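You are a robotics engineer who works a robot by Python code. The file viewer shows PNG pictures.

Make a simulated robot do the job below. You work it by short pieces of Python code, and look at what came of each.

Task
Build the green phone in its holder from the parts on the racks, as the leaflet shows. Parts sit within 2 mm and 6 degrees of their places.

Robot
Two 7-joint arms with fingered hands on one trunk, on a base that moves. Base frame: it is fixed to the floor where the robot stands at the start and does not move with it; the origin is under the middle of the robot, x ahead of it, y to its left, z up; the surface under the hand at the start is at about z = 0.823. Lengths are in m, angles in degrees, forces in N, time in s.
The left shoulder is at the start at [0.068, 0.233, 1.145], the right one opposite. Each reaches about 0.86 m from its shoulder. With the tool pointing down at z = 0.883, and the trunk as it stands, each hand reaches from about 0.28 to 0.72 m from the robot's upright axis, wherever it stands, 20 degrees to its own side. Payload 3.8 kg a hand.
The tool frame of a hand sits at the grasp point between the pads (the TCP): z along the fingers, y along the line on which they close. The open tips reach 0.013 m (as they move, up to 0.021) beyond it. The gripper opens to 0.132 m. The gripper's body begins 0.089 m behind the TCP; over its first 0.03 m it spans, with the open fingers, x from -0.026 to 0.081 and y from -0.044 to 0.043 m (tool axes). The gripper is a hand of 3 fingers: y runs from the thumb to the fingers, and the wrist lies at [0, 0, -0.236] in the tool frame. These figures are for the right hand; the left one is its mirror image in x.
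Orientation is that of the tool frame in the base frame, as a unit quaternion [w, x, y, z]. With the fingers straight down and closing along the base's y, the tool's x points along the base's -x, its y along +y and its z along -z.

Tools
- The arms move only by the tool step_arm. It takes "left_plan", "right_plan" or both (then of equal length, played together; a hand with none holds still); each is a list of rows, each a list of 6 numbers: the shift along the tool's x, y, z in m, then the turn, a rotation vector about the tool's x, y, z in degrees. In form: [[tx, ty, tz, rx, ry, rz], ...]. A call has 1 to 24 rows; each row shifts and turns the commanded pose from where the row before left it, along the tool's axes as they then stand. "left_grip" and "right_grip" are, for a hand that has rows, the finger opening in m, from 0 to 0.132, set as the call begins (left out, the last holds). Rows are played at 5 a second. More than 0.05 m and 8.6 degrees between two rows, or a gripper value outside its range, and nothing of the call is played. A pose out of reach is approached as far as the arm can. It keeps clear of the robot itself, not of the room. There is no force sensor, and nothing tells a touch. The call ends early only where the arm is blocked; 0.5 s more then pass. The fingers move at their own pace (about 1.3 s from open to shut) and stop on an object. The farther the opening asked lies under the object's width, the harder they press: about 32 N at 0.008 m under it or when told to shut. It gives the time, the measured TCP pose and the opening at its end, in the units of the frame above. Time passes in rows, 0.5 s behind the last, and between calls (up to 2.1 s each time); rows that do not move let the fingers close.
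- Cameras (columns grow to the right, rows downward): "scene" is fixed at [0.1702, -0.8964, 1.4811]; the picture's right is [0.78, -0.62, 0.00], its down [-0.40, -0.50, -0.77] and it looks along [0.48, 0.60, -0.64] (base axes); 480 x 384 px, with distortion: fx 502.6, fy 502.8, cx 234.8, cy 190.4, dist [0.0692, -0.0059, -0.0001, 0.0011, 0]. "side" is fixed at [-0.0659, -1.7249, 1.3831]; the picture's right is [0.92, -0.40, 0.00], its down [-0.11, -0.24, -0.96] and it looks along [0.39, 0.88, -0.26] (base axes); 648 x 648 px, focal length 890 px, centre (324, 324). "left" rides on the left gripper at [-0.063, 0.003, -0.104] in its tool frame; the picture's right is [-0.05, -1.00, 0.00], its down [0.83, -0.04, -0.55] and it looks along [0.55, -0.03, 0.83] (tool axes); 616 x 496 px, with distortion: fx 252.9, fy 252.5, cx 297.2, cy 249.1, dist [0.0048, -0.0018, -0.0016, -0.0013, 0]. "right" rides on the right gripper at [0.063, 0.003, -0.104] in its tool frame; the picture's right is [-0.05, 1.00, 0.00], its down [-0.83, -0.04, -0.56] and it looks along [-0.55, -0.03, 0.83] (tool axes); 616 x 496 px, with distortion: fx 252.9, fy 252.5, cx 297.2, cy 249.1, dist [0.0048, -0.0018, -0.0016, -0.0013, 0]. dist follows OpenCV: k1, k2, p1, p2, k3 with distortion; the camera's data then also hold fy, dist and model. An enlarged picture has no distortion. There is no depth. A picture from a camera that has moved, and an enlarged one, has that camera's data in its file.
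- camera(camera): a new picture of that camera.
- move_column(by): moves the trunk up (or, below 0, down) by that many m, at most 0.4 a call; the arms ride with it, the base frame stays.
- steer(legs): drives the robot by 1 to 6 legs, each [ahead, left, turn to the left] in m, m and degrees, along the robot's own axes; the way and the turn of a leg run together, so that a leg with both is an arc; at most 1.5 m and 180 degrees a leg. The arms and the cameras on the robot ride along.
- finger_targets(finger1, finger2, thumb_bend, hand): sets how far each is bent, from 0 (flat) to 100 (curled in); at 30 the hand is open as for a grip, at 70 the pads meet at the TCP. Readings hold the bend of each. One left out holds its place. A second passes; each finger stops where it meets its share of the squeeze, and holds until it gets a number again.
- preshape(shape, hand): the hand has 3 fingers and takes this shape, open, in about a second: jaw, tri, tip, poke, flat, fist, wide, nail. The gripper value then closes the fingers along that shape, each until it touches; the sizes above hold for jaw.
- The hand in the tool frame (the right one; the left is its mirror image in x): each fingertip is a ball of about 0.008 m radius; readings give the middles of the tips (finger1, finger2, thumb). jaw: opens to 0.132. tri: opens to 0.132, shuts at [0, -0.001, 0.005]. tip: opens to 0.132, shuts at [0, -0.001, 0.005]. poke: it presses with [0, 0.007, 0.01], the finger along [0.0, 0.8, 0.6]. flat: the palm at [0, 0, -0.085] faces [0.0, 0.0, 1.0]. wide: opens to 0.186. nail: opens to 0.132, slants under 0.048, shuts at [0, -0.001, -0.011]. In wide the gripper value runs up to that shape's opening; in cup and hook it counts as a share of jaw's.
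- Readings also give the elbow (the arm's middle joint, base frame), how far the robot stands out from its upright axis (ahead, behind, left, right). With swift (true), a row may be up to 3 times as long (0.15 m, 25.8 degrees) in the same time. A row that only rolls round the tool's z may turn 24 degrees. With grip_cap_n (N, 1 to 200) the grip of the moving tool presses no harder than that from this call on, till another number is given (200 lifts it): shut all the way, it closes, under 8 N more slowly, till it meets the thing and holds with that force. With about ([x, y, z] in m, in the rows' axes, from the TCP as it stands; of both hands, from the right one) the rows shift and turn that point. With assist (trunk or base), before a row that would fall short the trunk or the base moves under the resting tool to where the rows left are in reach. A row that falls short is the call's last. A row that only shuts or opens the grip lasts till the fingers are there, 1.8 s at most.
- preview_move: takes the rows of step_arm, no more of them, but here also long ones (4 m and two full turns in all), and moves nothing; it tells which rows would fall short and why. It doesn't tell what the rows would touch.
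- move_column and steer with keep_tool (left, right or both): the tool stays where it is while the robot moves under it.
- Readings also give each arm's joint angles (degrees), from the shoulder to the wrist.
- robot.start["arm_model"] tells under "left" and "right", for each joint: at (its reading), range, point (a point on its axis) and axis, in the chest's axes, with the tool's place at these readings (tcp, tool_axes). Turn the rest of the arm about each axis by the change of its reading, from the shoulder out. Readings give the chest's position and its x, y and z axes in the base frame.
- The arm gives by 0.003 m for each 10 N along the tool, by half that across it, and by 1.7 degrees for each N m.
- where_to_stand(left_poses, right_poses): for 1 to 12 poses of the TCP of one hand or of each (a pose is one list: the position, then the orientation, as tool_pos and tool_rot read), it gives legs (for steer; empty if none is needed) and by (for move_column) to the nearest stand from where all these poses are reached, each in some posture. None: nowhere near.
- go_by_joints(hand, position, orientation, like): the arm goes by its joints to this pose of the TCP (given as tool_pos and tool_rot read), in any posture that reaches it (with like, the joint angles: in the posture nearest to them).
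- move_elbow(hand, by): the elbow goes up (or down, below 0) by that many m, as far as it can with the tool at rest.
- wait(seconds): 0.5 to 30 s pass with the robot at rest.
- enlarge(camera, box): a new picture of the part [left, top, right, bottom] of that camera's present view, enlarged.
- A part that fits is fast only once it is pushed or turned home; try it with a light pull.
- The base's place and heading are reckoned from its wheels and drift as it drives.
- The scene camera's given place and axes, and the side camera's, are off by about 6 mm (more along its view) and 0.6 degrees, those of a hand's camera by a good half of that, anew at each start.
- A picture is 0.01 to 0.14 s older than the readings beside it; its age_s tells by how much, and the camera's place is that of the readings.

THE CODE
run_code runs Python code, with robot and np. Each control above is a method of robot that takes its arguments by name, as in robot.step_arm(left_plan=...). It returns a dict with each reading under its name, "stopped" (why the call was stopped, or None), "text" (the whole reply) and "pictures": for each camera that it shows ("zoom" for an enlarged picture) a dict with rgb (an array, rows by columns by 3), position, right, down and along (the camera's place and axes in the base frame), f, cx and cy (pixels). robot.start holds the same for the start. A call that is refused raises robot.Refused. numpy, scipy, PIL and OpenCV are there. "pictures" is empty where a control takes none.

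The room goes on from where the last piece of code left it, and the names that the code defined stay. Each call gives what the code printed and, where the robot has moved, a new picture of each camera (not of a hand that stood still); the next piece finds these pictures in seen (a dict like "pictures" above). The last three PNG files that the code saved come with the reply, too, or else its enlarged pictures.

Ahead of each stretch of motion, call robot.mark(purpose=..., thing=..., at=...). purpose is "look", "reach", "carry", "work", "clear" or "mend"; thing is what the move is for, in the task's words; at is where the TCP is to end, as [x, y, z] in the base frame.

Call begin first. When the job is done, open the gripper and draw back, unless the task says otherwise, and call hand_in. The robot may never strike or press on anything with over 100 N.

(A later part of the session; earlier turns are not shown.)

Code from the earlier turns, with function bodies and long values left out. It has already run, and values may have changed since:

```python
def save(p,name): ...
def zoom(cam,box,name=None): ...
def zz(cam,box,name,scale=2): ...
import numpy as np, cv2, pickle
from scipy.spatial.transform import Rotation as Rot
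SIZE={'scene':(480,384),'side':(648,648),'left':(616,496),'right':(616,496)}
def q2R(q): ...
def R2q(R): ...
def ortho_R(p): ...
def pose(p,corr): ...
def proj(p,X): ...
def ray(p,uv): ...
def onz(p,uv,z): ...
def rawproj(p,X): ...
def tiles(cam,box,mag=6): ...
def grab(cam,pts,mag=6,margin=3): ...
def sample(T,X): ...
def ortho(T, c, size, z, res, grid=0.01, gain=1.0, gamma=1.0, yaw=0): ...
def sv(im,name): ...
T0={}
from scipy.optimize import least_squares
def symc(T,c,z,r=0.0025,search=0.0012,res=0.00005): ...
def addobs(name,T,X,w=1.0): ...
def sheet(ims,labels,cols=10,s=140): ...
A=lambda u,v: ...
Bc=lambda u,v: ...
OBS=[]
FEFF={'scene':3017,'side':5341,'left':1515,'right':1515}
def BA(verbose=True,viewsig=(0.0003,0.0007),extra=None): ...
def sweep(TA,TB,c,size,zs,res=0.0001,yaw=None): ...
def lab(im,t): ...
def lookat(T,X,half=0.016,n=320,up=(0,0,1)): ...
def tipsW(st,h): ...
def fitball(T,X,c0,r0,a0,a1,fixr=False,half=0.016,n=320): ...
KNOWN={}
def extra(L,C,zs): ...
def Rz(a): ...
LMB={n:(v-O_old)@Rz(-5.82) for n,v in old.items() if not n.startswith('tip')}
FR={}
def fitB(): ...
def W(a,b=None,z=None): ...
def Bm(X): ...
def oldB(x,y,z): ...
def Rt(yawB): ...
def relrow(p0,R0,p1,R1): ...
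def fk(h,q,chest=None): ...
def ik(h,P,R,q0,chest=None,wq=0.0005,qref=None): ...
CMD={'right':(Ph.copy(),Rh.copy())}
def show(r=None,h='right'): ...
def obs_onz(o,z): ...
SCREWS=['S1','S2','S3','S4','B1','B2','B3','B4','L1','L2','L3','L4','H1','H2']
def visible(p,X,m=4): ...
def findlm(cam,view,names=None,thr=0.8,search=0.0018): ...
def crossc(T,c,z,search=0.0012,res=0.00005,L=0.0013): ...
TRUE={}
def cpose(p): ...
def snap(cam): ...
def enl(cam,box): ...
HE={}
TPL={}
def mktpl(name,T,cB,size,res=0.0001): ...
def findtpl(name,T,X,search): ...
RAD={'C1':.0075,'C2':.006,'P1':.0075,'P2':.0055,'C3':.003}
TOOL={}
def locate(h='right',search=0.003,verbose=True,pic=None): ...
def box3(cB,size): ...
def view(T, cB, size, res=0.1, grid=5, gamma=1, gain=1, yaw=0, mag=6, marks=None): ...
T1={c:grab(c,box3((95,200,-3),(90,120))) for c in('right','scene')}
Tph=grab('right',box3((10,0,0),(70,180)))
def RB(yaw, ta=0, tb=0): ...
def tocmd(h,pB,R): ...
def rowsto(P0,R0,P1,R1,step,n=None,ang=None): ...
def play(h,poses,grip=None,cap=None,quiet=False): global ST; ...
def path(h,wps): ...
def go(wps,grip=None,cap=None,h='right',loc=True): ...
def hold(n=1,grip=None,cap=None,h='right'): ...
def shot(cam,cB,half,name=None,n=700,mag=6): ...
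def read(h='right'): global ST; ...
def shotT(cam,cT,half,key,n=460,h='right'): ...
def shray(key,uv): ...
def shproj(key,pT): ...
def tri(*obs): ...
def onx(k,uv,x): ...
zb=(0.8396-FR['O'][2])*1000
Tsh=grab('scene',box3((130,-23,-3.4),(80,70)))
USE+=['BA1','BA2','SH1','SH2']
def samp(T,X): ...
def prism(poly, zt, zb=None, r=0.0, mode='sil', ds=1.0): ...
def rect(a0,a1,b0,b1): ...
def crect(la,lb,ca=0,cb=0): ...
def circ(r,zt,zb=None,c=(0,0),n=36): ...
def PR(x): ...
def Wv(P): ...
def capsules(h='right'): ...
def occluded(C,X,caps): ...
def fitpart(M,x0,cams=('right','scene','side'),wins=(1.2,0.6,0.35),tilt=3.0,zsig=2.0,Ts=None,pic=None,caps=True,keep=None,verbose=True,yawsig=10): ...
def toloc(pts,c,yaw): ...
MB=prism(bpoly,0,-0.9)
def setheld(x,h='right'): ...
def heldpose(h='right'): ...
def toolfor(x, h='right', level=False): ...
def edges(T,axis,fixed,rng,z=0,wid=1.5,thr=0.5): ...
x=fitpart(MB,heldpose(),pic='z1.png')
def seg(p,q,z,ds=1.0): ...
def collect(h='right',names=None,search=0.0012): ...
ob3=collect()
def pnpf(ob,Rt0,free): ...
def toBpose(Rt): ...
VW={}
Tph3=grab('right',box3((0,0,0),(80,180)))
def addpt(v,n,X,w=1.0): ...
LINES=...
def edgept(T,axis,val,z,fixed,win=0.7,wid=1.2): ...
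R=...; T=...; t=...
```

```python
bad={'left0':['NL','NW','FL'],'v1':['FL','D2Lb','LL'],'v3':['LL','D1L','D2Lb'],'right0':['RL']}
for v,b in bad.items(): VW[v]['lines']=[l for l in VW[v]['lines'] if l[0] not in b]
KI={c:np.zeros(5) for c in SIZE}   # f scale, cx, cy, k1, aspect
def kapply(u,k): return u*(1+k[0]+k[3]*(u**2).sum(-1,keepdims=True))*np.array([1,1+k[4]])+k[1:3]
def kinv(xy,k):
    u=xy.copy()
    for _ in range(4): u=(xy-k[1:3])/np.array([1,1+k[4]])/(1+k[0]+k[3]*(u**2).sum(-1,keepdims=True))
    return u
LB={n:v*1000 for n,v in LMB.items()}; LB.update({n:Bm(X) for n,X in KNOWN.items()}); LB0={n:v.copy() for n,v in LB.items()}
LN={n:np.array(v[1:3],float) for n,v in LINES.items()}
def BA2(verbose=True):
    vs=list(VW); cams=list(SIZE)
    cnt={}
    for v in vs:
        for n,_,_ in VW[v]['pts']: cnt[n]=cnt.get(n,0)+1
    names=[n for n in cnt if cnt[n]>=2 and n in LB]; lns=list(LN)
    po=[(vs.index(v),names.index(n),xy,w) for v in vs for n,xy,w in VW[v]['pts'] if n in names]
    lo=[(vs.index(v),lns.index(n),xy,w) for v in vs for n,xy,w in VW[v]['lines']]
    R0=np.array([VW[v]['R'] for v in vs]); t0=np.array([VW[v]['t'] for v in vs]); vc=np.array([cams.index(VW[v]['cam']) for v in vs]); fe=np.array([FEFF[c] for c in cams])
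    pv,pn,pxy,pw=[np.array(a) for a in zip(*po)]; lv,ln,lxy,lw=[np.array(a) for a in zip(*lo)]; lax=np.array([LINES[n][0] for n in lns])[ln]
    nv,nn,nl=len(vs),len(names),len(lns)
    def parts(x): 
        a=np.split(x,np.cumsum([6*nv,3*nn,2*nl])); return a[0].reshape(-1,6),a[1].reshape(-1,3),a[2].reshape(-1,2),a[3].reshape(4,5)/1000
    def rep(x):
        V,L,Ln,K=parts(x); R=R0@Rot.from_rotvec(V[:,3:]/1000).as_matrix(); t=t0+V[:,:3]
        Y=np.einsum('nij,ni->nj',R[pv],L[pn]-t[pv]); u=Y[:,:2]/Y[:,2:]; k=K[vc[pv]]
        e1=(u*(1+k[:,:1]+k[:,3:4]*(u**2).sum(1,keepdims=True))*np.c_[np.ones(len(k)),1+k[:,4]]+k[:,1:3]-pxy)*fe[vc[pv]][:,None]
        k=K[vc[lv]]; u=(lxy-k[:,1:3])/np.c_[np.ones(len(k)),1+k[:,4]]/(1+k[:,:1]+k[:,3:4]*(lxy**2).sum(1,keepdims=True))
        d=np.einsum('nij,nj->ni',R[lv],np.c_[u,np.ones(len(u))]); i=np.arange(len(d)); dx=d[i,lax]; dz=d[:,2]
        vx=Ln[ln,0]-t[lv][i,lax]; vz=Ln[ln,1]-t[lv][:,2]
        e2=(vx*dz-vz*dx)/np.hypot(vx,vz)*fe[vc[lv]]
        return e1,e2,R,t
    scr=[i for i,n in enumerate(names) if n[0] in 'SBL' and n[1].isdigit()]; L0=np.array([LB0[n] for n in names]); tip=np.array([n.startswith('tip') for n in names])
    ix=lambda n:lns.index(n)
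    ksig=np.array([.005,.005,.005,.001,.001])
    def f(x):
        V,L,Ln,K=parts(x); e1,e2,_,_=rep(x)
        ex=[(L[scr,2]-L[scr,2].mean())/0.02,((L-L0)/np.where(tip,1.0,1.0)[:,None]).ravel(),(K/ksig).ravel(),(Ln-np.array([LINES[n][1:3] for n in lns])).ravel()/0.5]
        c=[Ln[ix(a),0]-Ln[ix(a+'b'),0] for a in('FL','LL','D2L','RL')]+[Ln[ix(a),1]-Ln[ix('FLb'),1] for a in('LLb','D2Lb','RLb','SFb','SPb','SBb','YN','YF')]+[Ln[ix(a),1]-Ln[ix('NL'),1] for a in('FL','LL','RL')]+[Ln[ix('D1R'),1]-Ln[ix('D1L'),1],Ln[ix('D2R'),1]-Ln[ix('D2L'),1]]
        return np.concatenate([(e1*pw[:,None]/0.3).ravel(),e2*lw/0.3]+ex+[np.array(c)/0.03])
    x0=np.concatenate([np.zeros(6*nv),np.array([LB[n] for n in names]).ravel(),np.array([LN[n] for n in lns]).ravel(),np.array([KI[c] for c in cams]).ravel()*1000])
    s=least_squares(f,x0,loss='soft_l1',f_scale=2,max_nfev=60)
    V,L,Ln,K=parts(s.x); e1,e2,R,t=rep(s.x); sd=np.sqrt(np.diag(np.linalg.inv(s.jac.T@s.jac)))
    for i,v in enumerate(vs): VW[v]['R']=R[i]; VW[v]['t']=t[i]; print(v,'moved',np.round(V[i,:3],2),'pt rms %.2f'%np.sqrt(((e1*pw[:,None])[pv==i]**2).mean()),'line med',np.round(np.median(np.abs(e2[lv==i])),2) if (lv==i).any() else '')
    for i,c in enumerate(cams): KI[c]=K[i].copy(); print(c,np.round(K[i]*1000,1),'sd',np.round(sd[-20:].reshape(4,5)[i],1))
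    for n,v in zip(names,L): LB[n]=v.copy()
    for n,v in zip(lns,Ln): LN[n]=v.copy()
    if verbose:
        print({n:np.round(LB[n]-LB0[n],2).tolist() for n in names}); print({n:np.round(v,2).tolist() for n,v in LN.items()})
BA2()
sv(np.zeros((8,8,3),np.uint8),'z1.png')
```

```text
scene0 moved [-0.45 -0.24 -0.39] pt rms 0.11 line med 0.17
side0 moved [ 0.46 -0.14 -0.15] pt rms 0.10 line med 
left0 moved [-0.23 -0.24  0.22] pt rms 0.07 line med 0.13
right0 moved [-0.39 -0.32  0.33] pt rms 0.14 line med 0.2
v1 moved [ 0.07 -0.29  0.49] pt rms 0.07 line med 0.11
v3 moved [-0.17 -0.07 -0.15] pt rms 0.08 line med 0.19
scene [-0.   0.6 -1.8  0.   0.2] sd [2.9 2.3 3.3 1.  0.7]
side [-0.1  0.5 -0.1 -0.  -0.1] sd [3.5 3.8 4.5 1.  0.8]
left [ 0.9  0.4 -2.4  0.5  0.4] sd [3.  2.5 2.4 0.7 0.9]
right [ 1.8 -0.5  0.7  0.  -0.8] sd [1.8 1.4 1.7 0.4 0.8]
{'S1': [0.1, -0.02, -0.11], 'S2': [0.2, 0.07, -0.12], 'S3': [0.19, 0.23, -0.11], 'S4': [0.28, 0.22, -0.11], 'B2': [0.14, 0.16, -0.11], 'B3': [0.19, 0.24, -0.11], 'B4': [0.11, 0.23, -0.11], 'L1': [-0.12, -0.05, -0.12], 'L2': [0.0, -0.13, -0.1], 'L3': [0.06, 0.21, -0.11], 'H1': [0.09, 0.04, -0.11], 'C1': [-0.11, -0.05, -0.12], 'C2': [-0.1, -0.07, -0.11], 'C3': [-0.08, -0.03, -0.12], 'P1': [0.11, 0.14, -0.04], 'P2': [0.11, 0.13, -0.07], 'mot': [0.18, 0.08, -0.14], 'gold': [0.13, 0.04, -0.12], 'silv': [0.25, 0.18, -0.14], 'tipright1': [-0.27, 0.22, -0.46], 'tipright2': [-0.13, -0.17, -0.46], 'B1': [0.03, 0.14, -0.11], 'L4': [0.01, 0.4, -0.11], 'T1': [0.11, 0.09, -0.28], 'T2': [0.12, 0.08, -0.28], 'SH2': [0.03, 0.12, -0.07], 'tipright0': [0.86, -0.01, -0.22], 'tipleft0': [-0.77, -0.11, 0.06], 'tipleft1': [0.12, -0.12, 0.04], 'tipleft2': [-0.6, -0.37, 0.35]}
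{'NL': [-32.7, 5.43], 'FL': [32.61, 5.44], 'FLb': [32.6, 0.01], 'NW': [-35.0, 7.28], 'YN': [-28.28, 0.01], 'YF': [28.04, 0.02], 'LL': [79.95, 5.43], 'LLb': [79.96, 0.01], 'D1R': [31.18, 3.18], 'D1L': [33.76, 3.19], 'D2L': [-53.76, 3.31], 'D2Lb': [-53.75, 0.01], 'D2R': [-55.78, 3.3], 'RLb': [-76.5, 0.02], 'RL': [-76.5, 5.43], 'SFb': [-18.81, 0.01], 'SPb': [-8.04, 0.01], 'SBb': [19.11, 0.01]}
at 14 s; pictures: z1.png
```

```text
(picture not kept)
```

```python
def proj(p,X):
    R,t=cpose(p); Y=(np.asarray(X,float)-t)@R; u=kapply(Y[...,:2]/Y[...,2:],KI[p['cam']])
    return u*p['f']+np.array([p['cx'],p['cy']])
def ray(p,uv):
    R,t=cpose(p); uv=np.asarray(uv,float); u=kinv((uv-np.array([p['cx'],p['cy']]))/p['f'],KI[p['cam']])
    d=np.concatenate([u,np.ones(uv.shape[:-1]+(1,))],-1)@R.T
    return t,d/np.linalg.norm(d,axis=-1,keepdims=True)
def adopt():
    for n in LMB:
        if n in LB: LMB[n]=LB[n]/1000
    for v,d in VW.items():
        Rt_=(Rz(FR['yaw'])@d['R'],Wv(d['t']))
        for t in d.get('T',[]): t['Rt']=Rt_
        if v in('scene0','side0','left0'): TRUE[d['cam']]=Rt_
adopt()
for T,v in((T1['right'],'v1'),(T1['scene'],'scene0'),(Tsh,'scene0')):
    for t in T: t['Rt']=VW[v]['T'][0]['Rt']
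LMB['H2']=np.array([0.0,0.0903,LMB['H1'][2]])
mktpl('BA2',T1['right'],(128,187,zb-0.1),(0.014,0.012))
for h in('right','left'):
    k=KI[h]; HE[h]=(HE[h][0]@Rot.from_rotvec([-k[2],k[1],0]).as_matrix(),HE[h][1]*(1+k[0]))
print(np.round(HE['right'][1]*1000,2))
locate(search=0.0015)
x=fitpart(MB,x); xr=fitpart(MB,x,cams=('right',))
T=grab('right',box3((0,50,3),(90,80)))
for nm,ax,fx,rng,z in(('near ledge',0,70,(-36,-29),5.43),('far ledge',0,75,(29,37),5.43),('left ledge',1,-26,(78,85),5.43),('div',1,-22,(28,36),3.2)):
    print(nm,fx,edges(T,ax,fx,rng,z,thr=2))
sv(np.zeros((8,8,3),np.uint8),'z1.png')
```

```text
[  65.53    5.01 -106.25]
true TCP B [-0.26 56.97  3.11] yaw 0.08 tilt(b,a) -0.07 1.55 | true-cmd [ 0.89 -0.54 -0.71] | sd [0.03 0.03 0.05] B1:0.5 B4:0.1 L2:0.0 L3:0.1 L4:0.2 P1:0.5 P2:0.1 T1:0.0 T2:0.1 SH2:0.2
part a,b,z [2.000e-02 5.734e+01 8.270e+00] yaw -0.32 tilt(a,b) -0.97 0.41 sd [0.04 0.03 0.05 0.06 0.15 0.09] [('right', 165, 0.053), ('scene', 97, 0.139), ('side', 143, 0.172)]
part a,b,z [-0.24 57.46  8.8 ] yaw -0.44 tilt(a,b) -0.92 1.00 sd [0.08 0.03 0.13 0.06 0.21 0.13] [('right', 165, 0.021)]
near ledge 70 slope 0.32: -34.86(6.1) -34.47(6.5) -32.67(7.1) -31.71(3.6) -31.32(2.1)
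far ledge 75 slope 0.95: 32.60(5.5) 34.91(6.3) 36.29(9.5)
left ledge -26 slope 0.22: 78.96(8.5) 80.19(4.4) 80.70(14.1) 81.06(9.0) 83.04(6.5) 83.31(19.4) 84.21(2.7)
div -22 slope -0.25: 30.64(11.3) 31.12(9.7) 33.40(6.4)
at 14 s; pictures: z1.png
```

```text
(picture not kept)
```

```python
def nudge(d=(0,0,0),yaw=0,ta=0,tb=0,n=1,h='right',grip=None,cap=None,loc=True):
    P,R=CMD[h]; Rb=Rz(FR['yaw']); P1=P+Rb@(np.array(d)/1000.); R1=Rb@Rot.from_rotvec([ta,tb,yaw],degrees=True).as_matrix()@Rb.T@R
    play(h,rowsto(P,R,P1,R1,1,n=n),grip,cap)
    if loc: return locate(h,search=0.002)
setheld(x)
nudge((0,-0.5,-0.6),yaw=0.35)
print(np.round(heldpose(),2))
x=fitpart(MB,heldpose(),pic='z1.png')
```

```text
in hand [-0.28  0.51 -5.14]
t 14.2 stop None B [-1.93 57.32  4.55] cmd [-1.15 57.01  3.23] roterr [ 0.04  0.11 -0.02] w 0.0396 bend [63.0, 63.0, 46.0] tips [[0.012, 0.0269, -0.0112], [-0.0121, 0.0266, -0.0107], [0.0003, -0.0288, -0.0122]] q [97.4, 69.8, -83.8, 99.4, -86.7, 73.9, 146.2] chest [0.0228, 0.0007, 1.1284]
true TCP B [-0.23 56.87  2.78] yaw 0.51 tilt(b,a) -0.05 1.54 | true-cmd [ 0.92 -0.14 -0.44] | sd [0.03 0.03 0.05] B1:0.3 B4:0.2 L2:0.2 L3:0.1 L4:0.3 P1:0.4 P2:0.8 T1:0.1 T2:0.1 SH2:0.5
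[ 5.000e-02  5.724e+01  7.940e+00  1.200e-01 -9.800e-01  4.100e-01]
part a,b,z [ 0.12 57.2   7.74] yaw 0.13 tilt(a,b) -1.04 0.31 sd [0.04 0.02 0.05 0.06 0.14 0.08] [('right', 165, 0.03), ('scene', 100, 0.18), ('side', 145, 0.127)]
at 14 s; pictures: scene, side, z1.png
```

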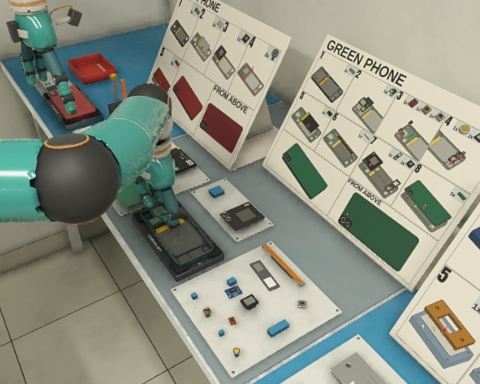

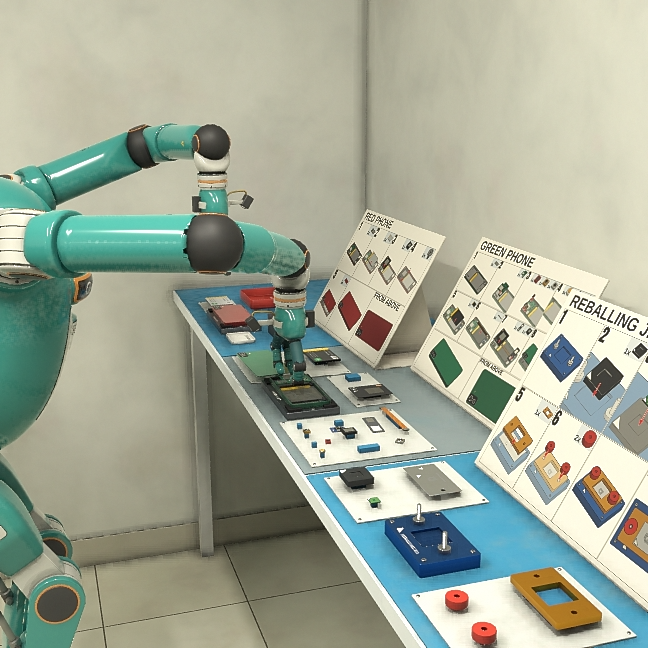

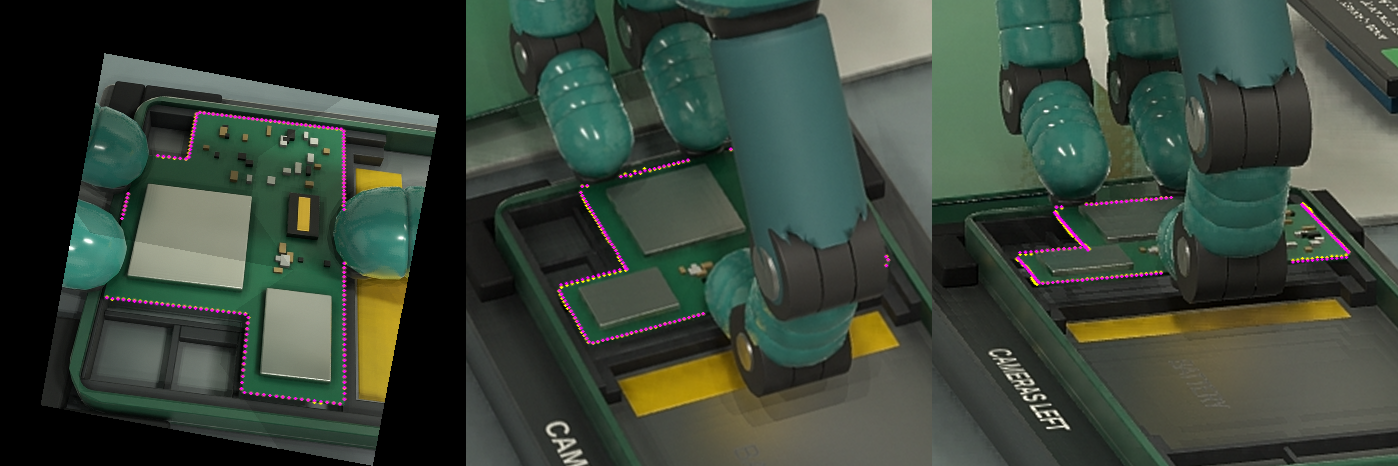

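```python
nudge((-0.05,-0.4,-0.2))
print(np.round(heldpose(),2))
x=fitpart(MB,heldpose(),pic='z1.png')
```

```text
t 14.4 stop None B [-1.83 57.33  4.45] cmd [-1.2  56.61  3.03] roterr [ 0.04  0.11 -0.14] w 0.0396 bend [63.0, 63.0, 46.0] tips [[0.012, 0.0269, -0.0112], [-0.0121, 0.0266, -0.0107], [0.0003, -0.0288, -0.0122]] q [97.4, 69.8, -83.8, 99.4, -86.7, 73.9, 146.1] chest [0.0228, 0.0007, 1.1284]
true TCP B [-0.14 56.87  2.77] yaw 0.58 tilt(b,a) -0.05 1.55 | true-cmd [ 1.06  0.26 -0.26] | sd [0.03 0.03 0.05] B1:0.3 B4:0.1 L2:0.2 L3:0.2 L4:0.2 P1:0.8 P2:0.1 T1:0.1 T2:0.1 SH2:0.4
[ 0.14 57.25  7.92  0.18 -0.98  0.41]
part a,b,z [ 0.24 57.2   7.72] yaw 0.18 tilt(a,b) -0.99 0.32 sd [0.04 0.02 0.05 0.06 0.14 0.08] [('right', 166, 0.026), ('scene', 100, 0.156), ('side', 145, 0.163)]
at 14 s; pictures: scene, side, z1.png
```

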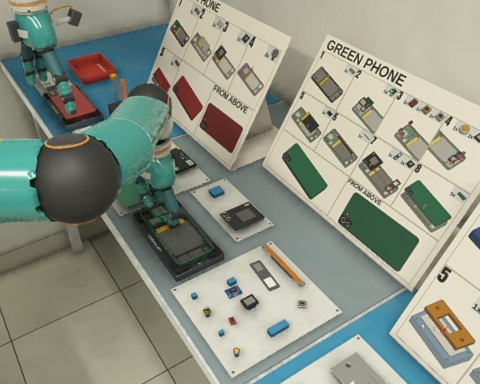

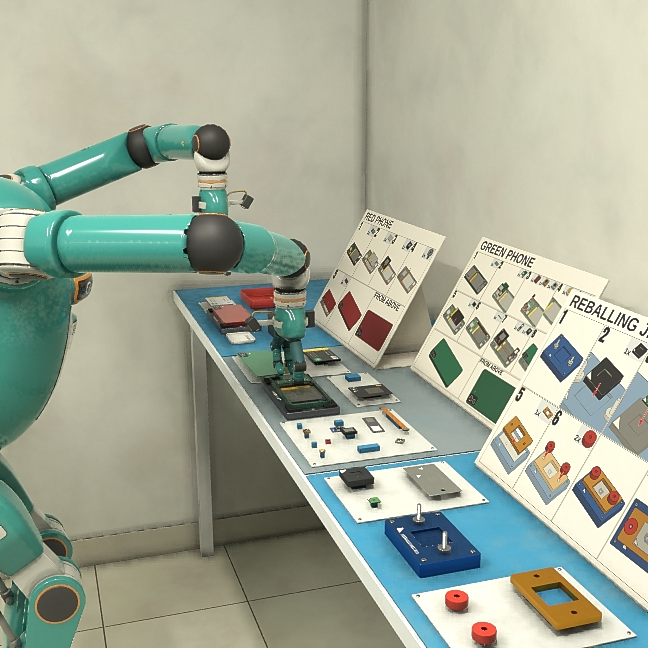

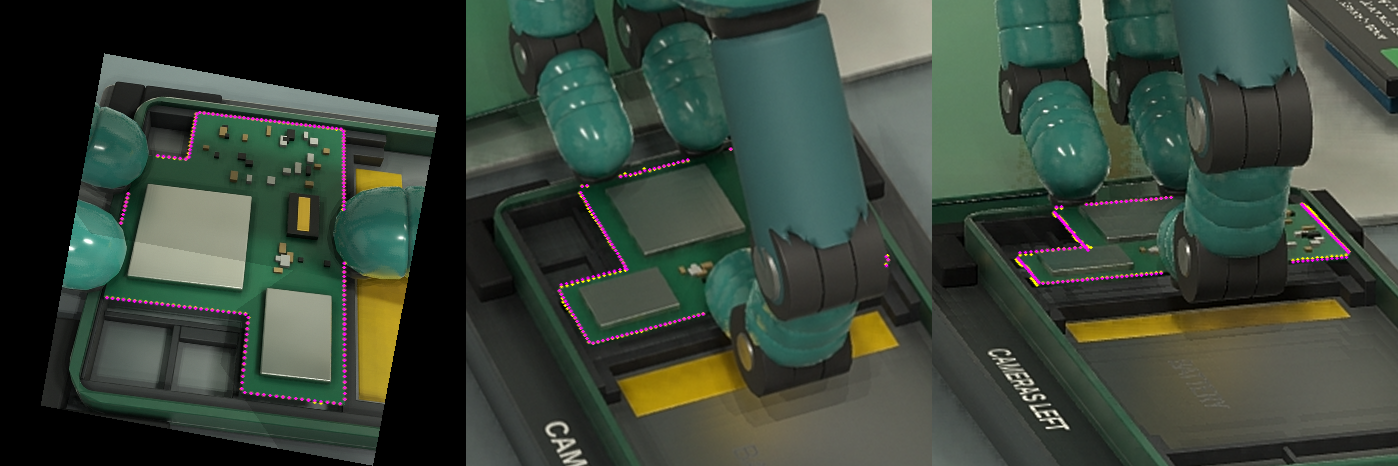

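```python
nudge((-0.25,-0.45,0),yaw=-0.1)
print(np.round(heldpose(),2))
x=fitpart(MB,heldpose(),pic='z1.png')
```

```text
t 14.8 stop None B [-0.24 55.59  2.55] cmd [-1.45 56.16  3.03] roterr [ 0.04  0.11 -0.24] w 0.0396 bend [63.0, 63.0, 46.0] tips [[0.012, 0.0269, -0.0112], [-0.0121, 0.0266, -0.0107], [0.0003, -0.0288, -0.0122]] q [97.4, 69.9, -83.8, 99.6, -86.7, 73.9, 146.1] chest [0.0228, 0.0007, 1.1284]
true TCP B [-0.66 56.05  2.76] yaw 0.58 tilt(b,a) -0.05 1.53 | true-cmd [ 0.79 -0.11 -0.27] | sd [0.03 0.03 0.05] B1:0.2 B4:0.2 L2:0.1 L3:0.1 L4:0.2 P1:0.3 P2:0.5 T1:0.1 T2:0.2 SH2:0.4
[-0.38 56.42  7.91  0.18 -0.99  0.41]
part a,b,z [-0.29 56.37  7.67] yaw 0.19 tilt(a,b) -0.97 0.30 sd [0.05 0.02 0.05 0.06 0.15 0.08] [('right', 165, 0.03), ('scene', 102, 0.179), ('side', 146, 0.14)]
at 15 s; pictures: scene, side, z1.png
```

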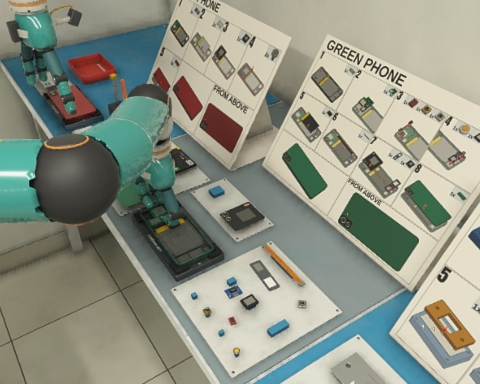

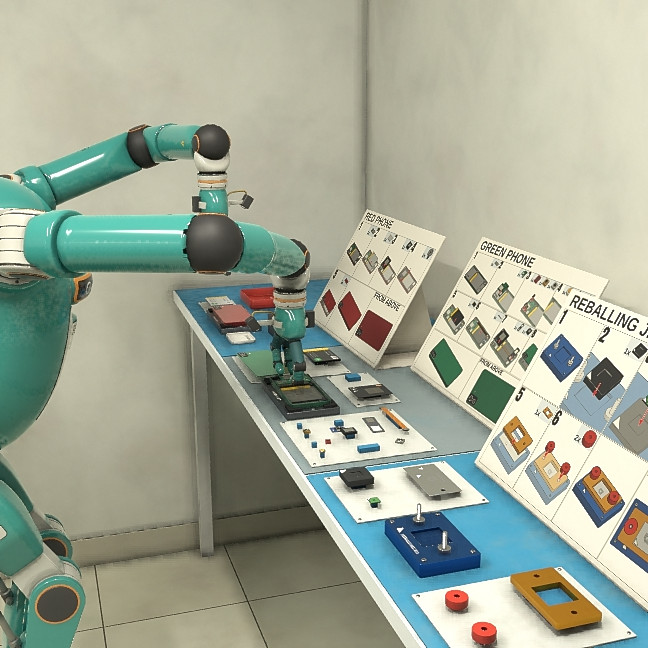

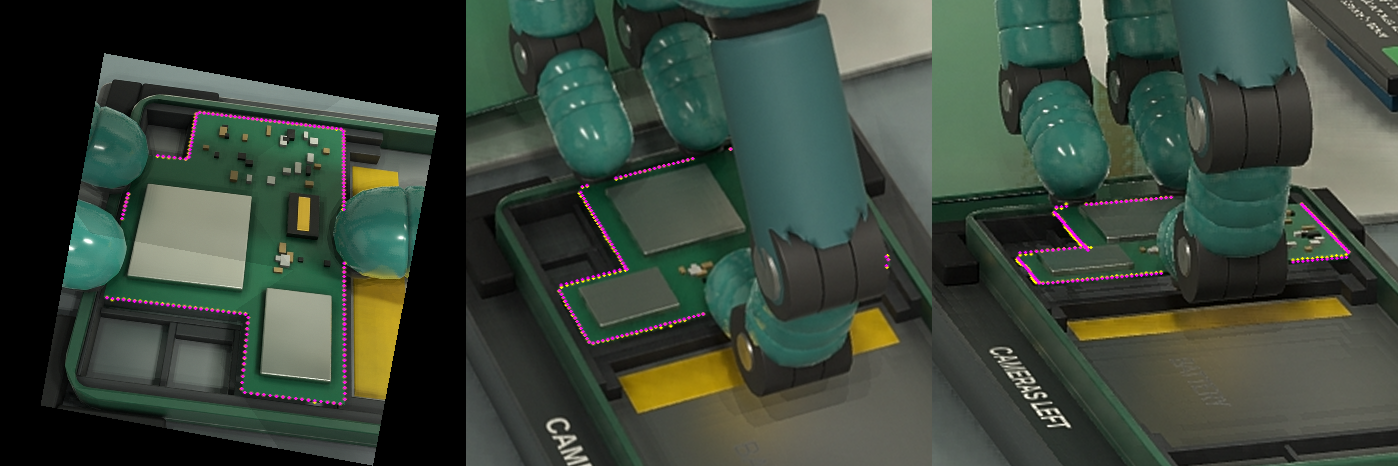

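```python
nudge((0.25,0.5,0))
print(np.round(heldpose(),2)); sv(np.zeros((8,8,3),np.uint8),'z1.png')
```

```text
t 15.3 stop None B [-0.81 56.23  2.45] cmd [-1.2  56.66  3.03] roterr [ 0.05  0.23 -0.24] w 0.0396 bend [63.0, 63.0, 46.0] tips [[0.012, 0.0269, -0.0112], [-0.0121, 0.0266, -0.0107], [0.0003, -0.0288, -0.0122]] q [97.4, 69.8, -83.8, 99.4, -86.7, 73.9, 146.1] chest [0.0228, 0.0007, 1.1284]
true TCP B [-0.24 56.77  2.59] yaw 0.58 tilt(b,a) -0.03 1.54 | true-cmd [ 0.95  0.1  -0.44] | sd [0.03 0.03 0.05] B1:0.2 B4:0.1 L2:0.1 L3:0.1 L4:0.2 P1:0.1 P2:0.9 T1:0.1 T2:0.1 SH2:0.4
[ 3.000e-02  5.714e+01  7.740e+00  1.800e-01 -9.900e-01  4.300e-01]
at 15 s; pictures: scene, side, z1.png
```

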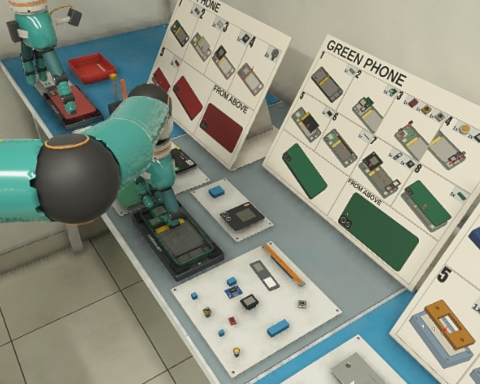

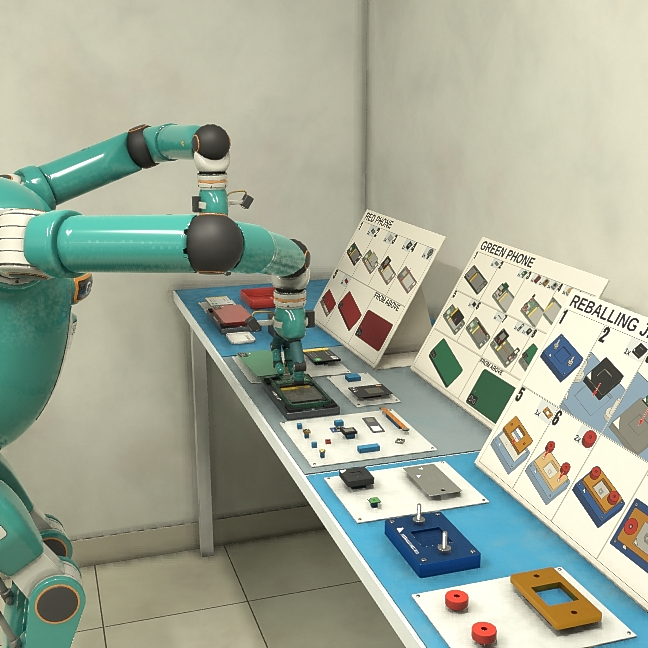

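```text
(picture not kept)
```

```python
hold(1,grip=0.046); locate()
x=fitpart(MB,(0,56.9,1.0,0),pic='z1.png',cams=('right','scene'),wins=(2,1,0.5,0.3))
zz('right',[200,140,400,320],'z2.png')
```

```text
t 16.5 stop None B [-0.82 56.33  2.65] cmd [-1.2  56.66  3.03] roterr [ 0.04  0.11 -0.24] w 0.043 bend [61.0, 61.0, 42.0] tips [[0.0125, 0.0291, -0.0109], [-0.0123, 0.0298, -0.011], [0.0005, -0.0304, -0.0126]] q [97.4, 69.8, -83.8, 99.4, -86.7, 73.9, 146.1] chest [0.0228, 0.0007, 1.1284]
true TCP B [-0.17 56.9   2.86] yaw 0.59 tilt(b,a) -0.05 1.56 | true-cmd [ 1.03  0.23 -0.17] | sd [0.03 0.03 0.05] B1:0.1 B4:0.2 L2:0.1 L3:0.1 L4:0.1 P1:0.2 P2:0.4 T1:0.1 T2:0.0 SH2:0.2
part a,b,z [-0.88 56.1   1.93] yaw 0.07 tilt(a,b) -0.23 -0.48 sd [0.04 0.03 0.06 0.07 0.17 0.09] [('right', 196, 0.041), ('scene', 113, 0.096)]
at 17 s; pictures: scene, right, side, z1.png, z2.png
```

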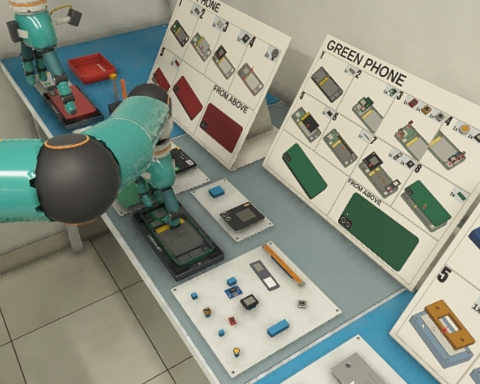

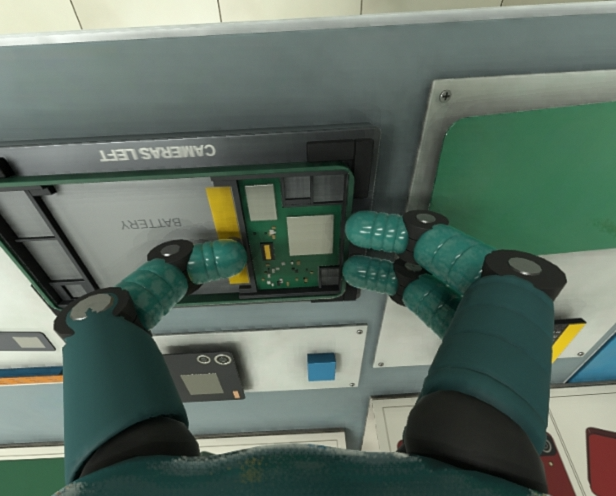

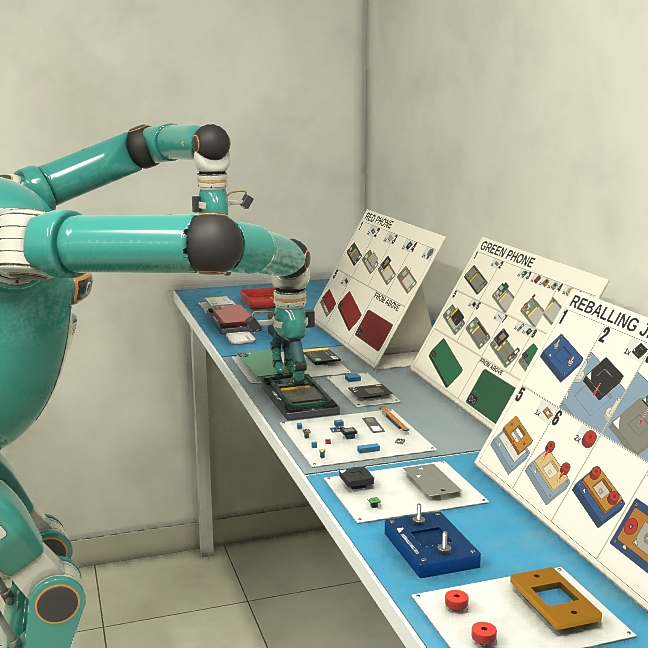

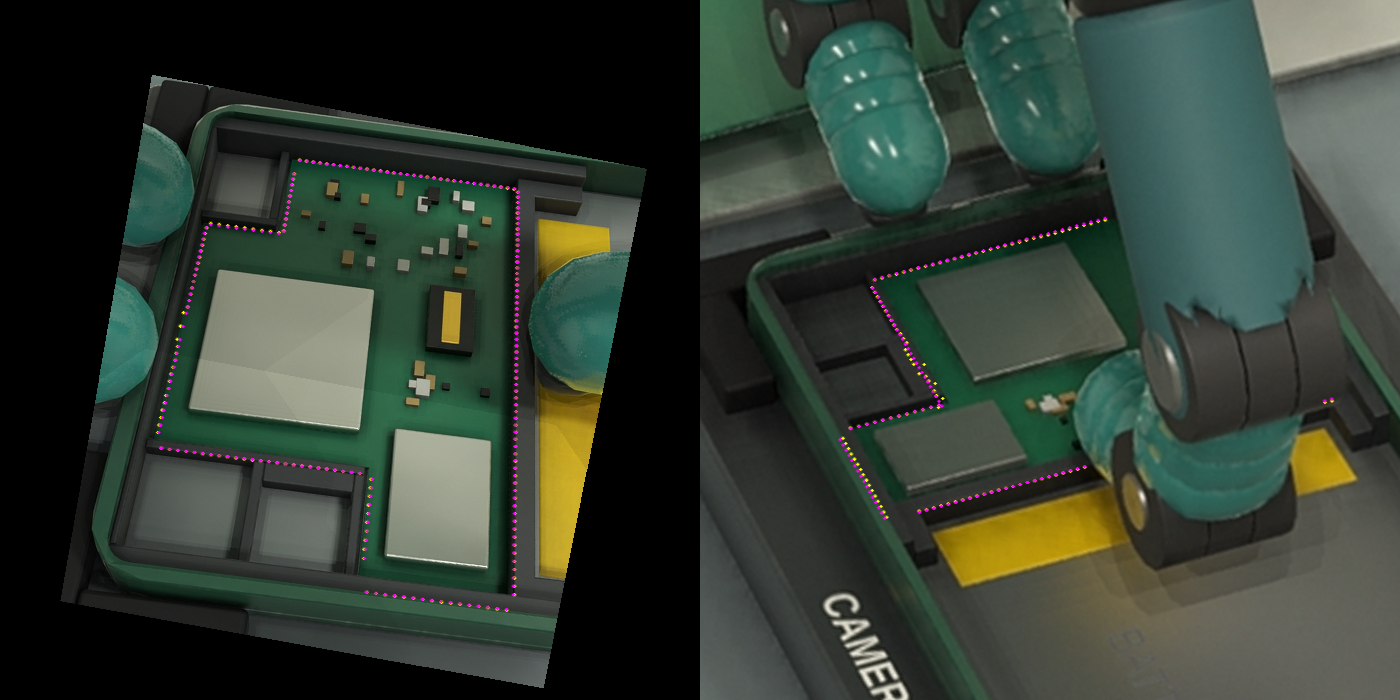

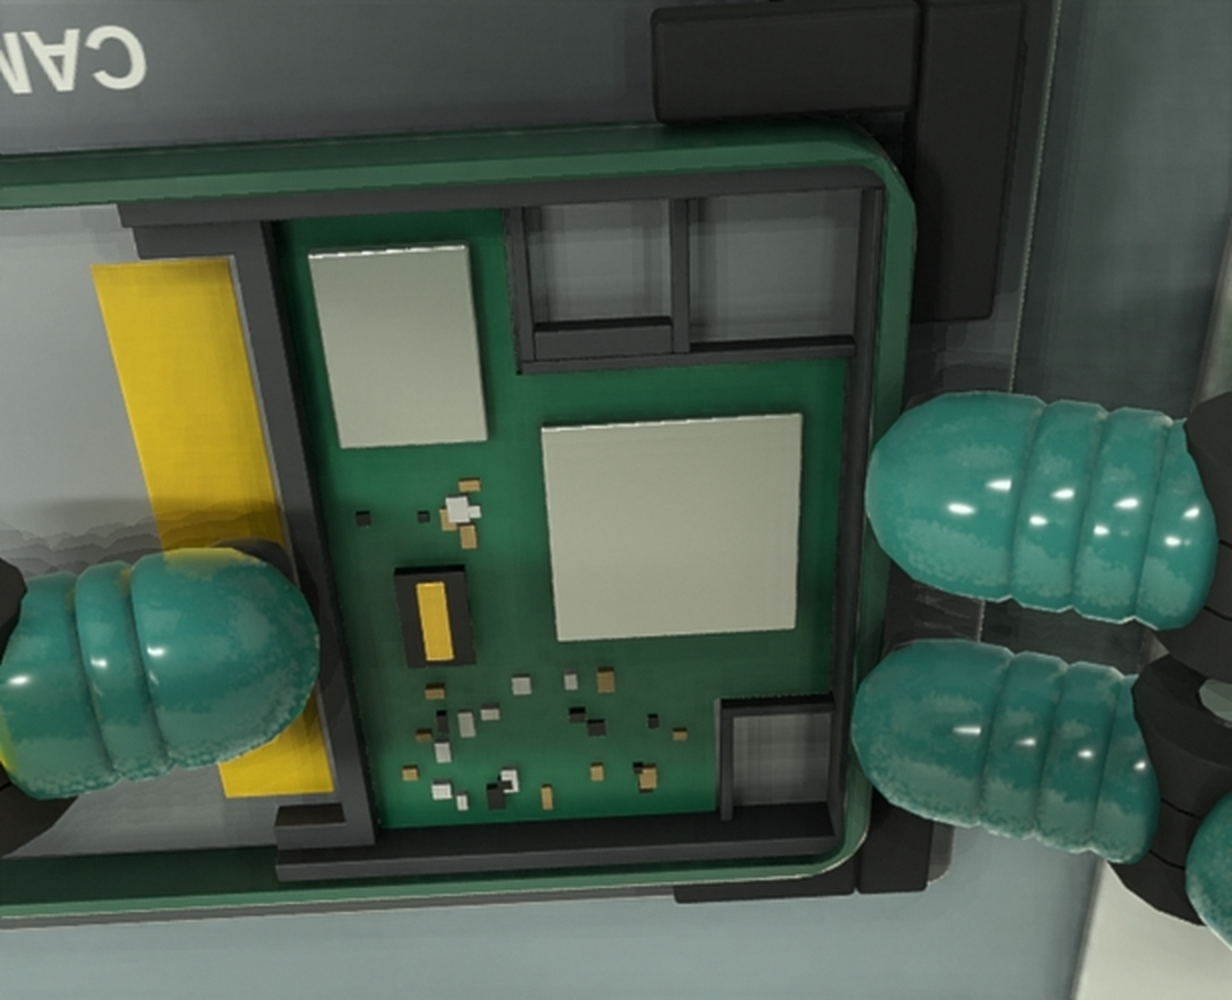

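```python
def zsweep(cB,size,zr,cams=('right','scene')):
    Ts=[grab(c,box3(cB,np.array(size)+8)) for c in cams]
    z,s=sweep(Ts[0],Ts[1],W(cB)[:2],np.array(size)/1000,FR['O'][2]+np.arange(*zr,0.05)/1000,res=0.00008,yaw=FR['yaw']); return round((z-FR['O'][2])*1000,2),s
print('big can',zsweep((-10,66,2),(8,28),(0,6)),'small can',zsweep((-20,44,2),(20,15),(0,6)))
robot.mark(purpose='work',thing='main board',at=[float(v) for v in W(0,60,0)])
go([((-0.5,60,4),0,2)],grip=0.0,cap=20,loc=False)
hold(1); locate()
c=Bm(TOOL['right'][0])
sv(np.hstack([shot('side',c+[0,0,10],30),shot('scene',c+[0,0,10],30)]),'z1.png')
zz('right',[210,150,400,310],'z2.png')
```

```text
big can (np.float64(2.2), 0.79) small can (np.float64(2.2), 0.52)
t 17.4 stop None B [-1.26 59.6   3.85] cmd [-1.53 59.77  4.17] roterr [-0.26 -0.02 -0.03] w 0.0347 bend [62.0, 66.0, 50.0] tips [[0.0116, 0.028, -0.0099], [-0.0125, 0.0224, -0.0104], [-0.0011, -0.0246, -0.0114]] q [98.0, 68.9, -84.2, 99.7, -87.6, 74.9, 148.4] chest [0.0228, 0.0006, 1.1284]
t 18.1 stop None B [-1.29 59.9   4.15] cmd [-1.53 59.77  4.17] roterr [-0.26 -0.02 -0.03] w 0.0249 bend [62.0, 72.0, 54.0] tips [[0.0121, 0.028, -0.0112], [-0.0118, 0.013, -0.011], [-0.0003, -0.0191, -0.012]] q [98.0, 68.9, -84.2, 99.7, -87.6, 74.9, 148.4] chest [0.0228, 0.0007, 1.1284]
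true TCP B [-1.19 60.    3.32] yaw -0.25 tilt(b,a) -0.21 0.31 | true-cmd [ 0.34  0.23 -0.85] | sd [0.03 0.04 0.05] B1:1.4 B4:0.4 L2:0.3 L3:0.5 L4:0.8 P1:0.5 P2:0.4 T1:0.3 T2:0.3
at 20 s; pictures: scene, right, side, z1.png, z2.png
```

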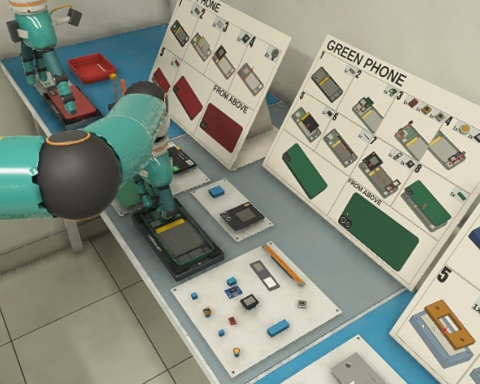

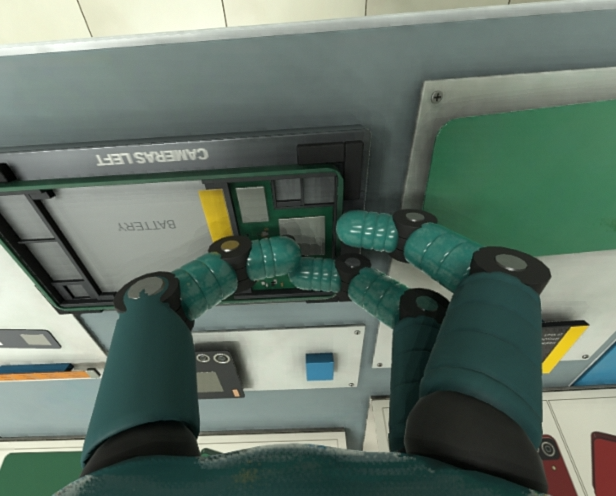

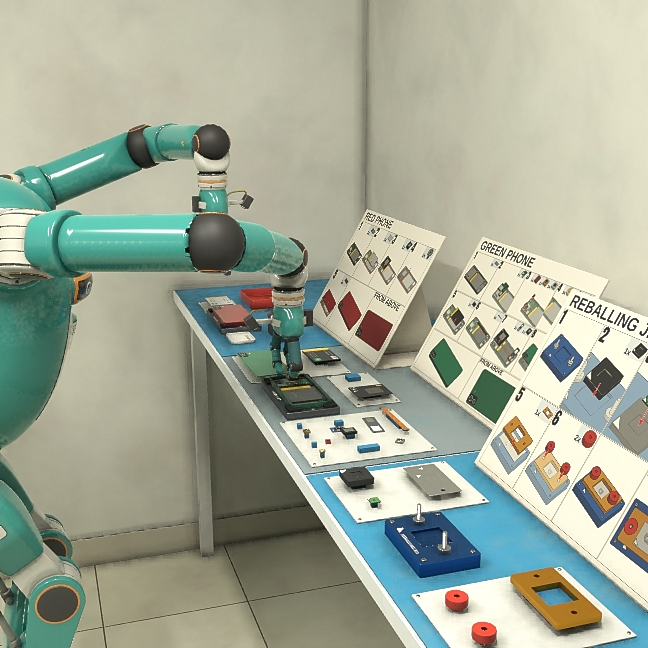

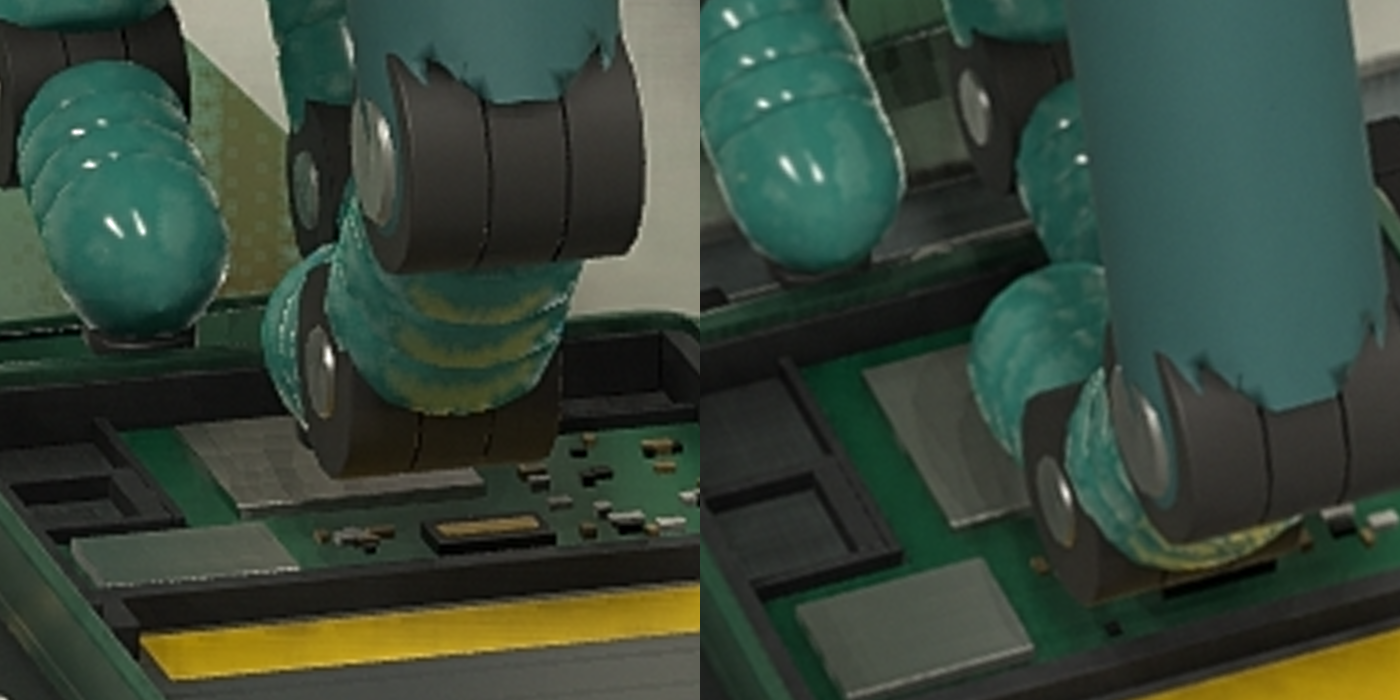

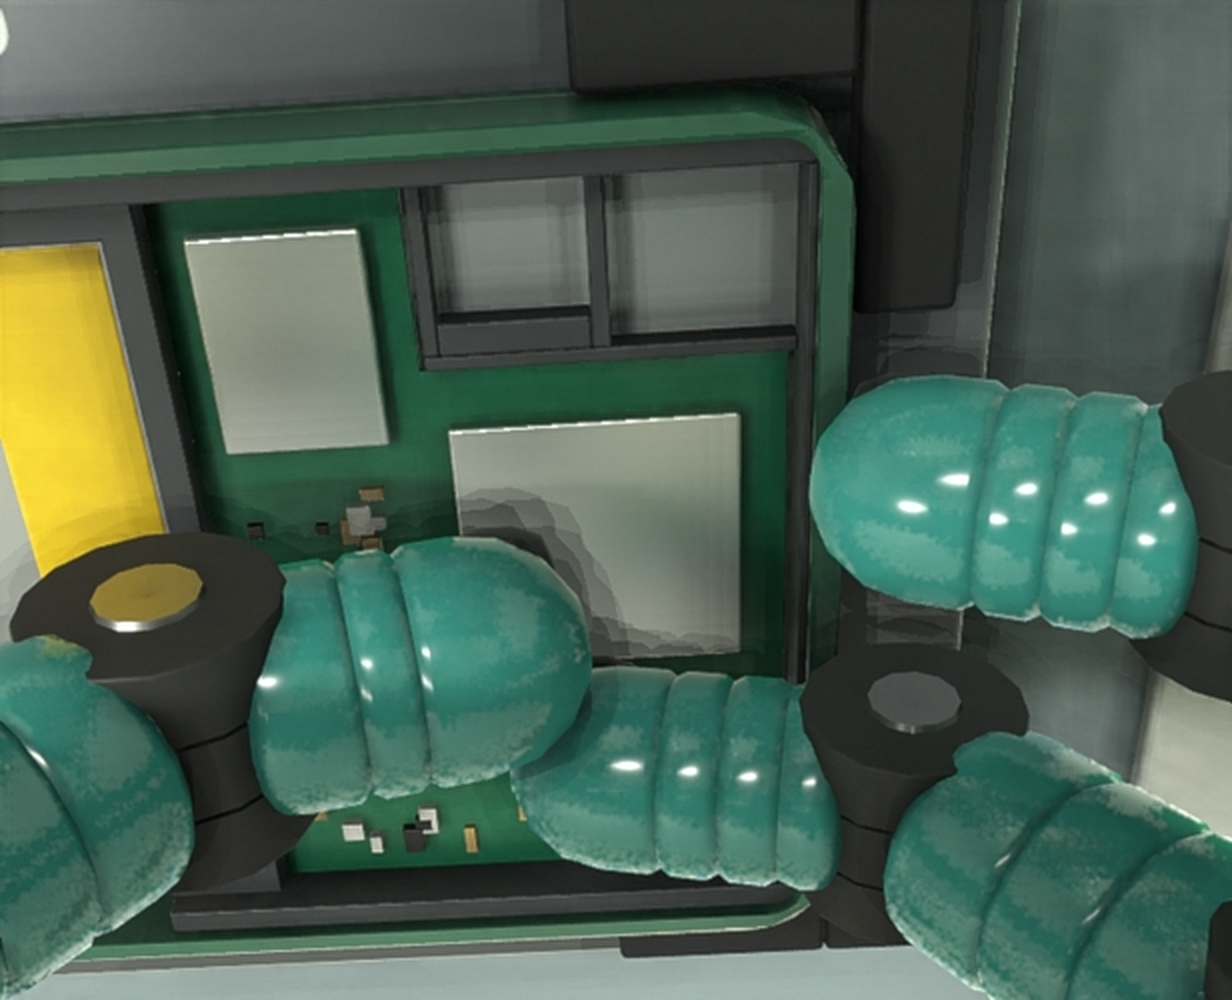

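```python
robot.mark(purpose='mend',thing='finger caught on the phone wall',at=[float(v) for v in W(0,60,8)])
hold(1,grip=0.047,cap=200)
nudge((1,0,5),n=2,loc=False)
robot.mark(purpose='work',thing='main board',at=[float(v) for v in W(0,60,0)])
hold(1,grip=0.0,cap=200); locate()
c=Bm(TOOL['right'][0])
sv(np.hstack([shot('side',c+[0,0,10],30),shot('scene',c+[0,0,10],30)]),'z1.png')
zz('right',[210,150,400,310],'z2.png')
T=grab('right',box3((0,50,3),(90,80)))
for nm,ax,fx,rng,z in(('near ledge',0,70,(-36,-29),5.43),('left ledge',1,-26,(78,85),5.43),('div',1,-22,(28,36),3.2)):
    print(nm,fx,edges(T,ax,fx,rng,z,thr=2))
```

```text
t 21.0 stop None B [-1.28 59.8   4.15] cmd [-1.53 59.77  4.17] roterr [-0.26 -0.02 -0.03] w 0.049 bend [59.0, 59.0, 42.0] tips [[0.0121, 0.0322, -0.0109], [-0.0124, 0.0318, -0.0114], [-0.0004, -0.0328, -0.0127]] q [98.0, 68.9, -84.2, 99.7, -87.6, 74.9, 148.4] chest [0.0229, 0.0007, 1.1284]
t 21.9 stop None B [-0.74 61.36  8.75] cmd [-0.53 59.77  9.17] roterr [-0.26 -0.13 -0.03] w 0.0484 bend [59.0, 59.0, 42.0] tips [[0.0121, 0.0322, -0.0109], [-0.0124, 0.0318, -0.0114], [-0.0004, -0.0328, -0.0127]] q [99.8, 69.2, -85.5, 99.7, -86.6, 74.8, 148.3] chest [0.0244, -0.0002, 1.1268]
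t 24.4 stop None B [-1.02 61.23  8.55] cmd [-0.53 59.77  9.17] roterr [-0.26 -0.02 -0.03] w 0.0 bend [76.0, 76.0, 88.0] tips [[0.0123, 0.004, -0.0108], [-0.0118, 0.0044, -0.011], [-0.0001, -0.0072, -0.0119]] q [99.8, 69.2, -85.5, 99.8, -86.5, 74.8, 148.3] chest [0.0244, -0.0002, 1.1268]
true TCP B [-0.51 60.39  8.92] yaw -0.24 tilt(b,a) -0.17 0.26 | true-cmd [ 0.02  0.62 -0.25] | sd [0.03 0.04 0.06] B1:0.4 B4:0.2 L2:0.2 L3:0.4 L4:0.4 P1:0.3 P2:0.4 T1:0.4 T2:0.2
near ledge 70 slope 0.31: -34.83(6.5) -34.47(5.3) -32.64(8.7) -31.65(3.1)
left ledge -26 slope 0.15: 78.87(8.4) 79.11(2.5) 79.50(4.3) 79.80(3.4) 80.31(17.8) 80.58(6.8) 82.53(7.1) 82.83(25.1) 83.40(4.6) 83.76(4.2)
div -22 slope -0.30: 30.37(10.3) 30.70(9.6) 33.19(8.8) 33.85(3.5) 34.12(3.6) 35.29(4.1)
at 24 s; pictures: scene, right, side, z1.png, z2.png
```

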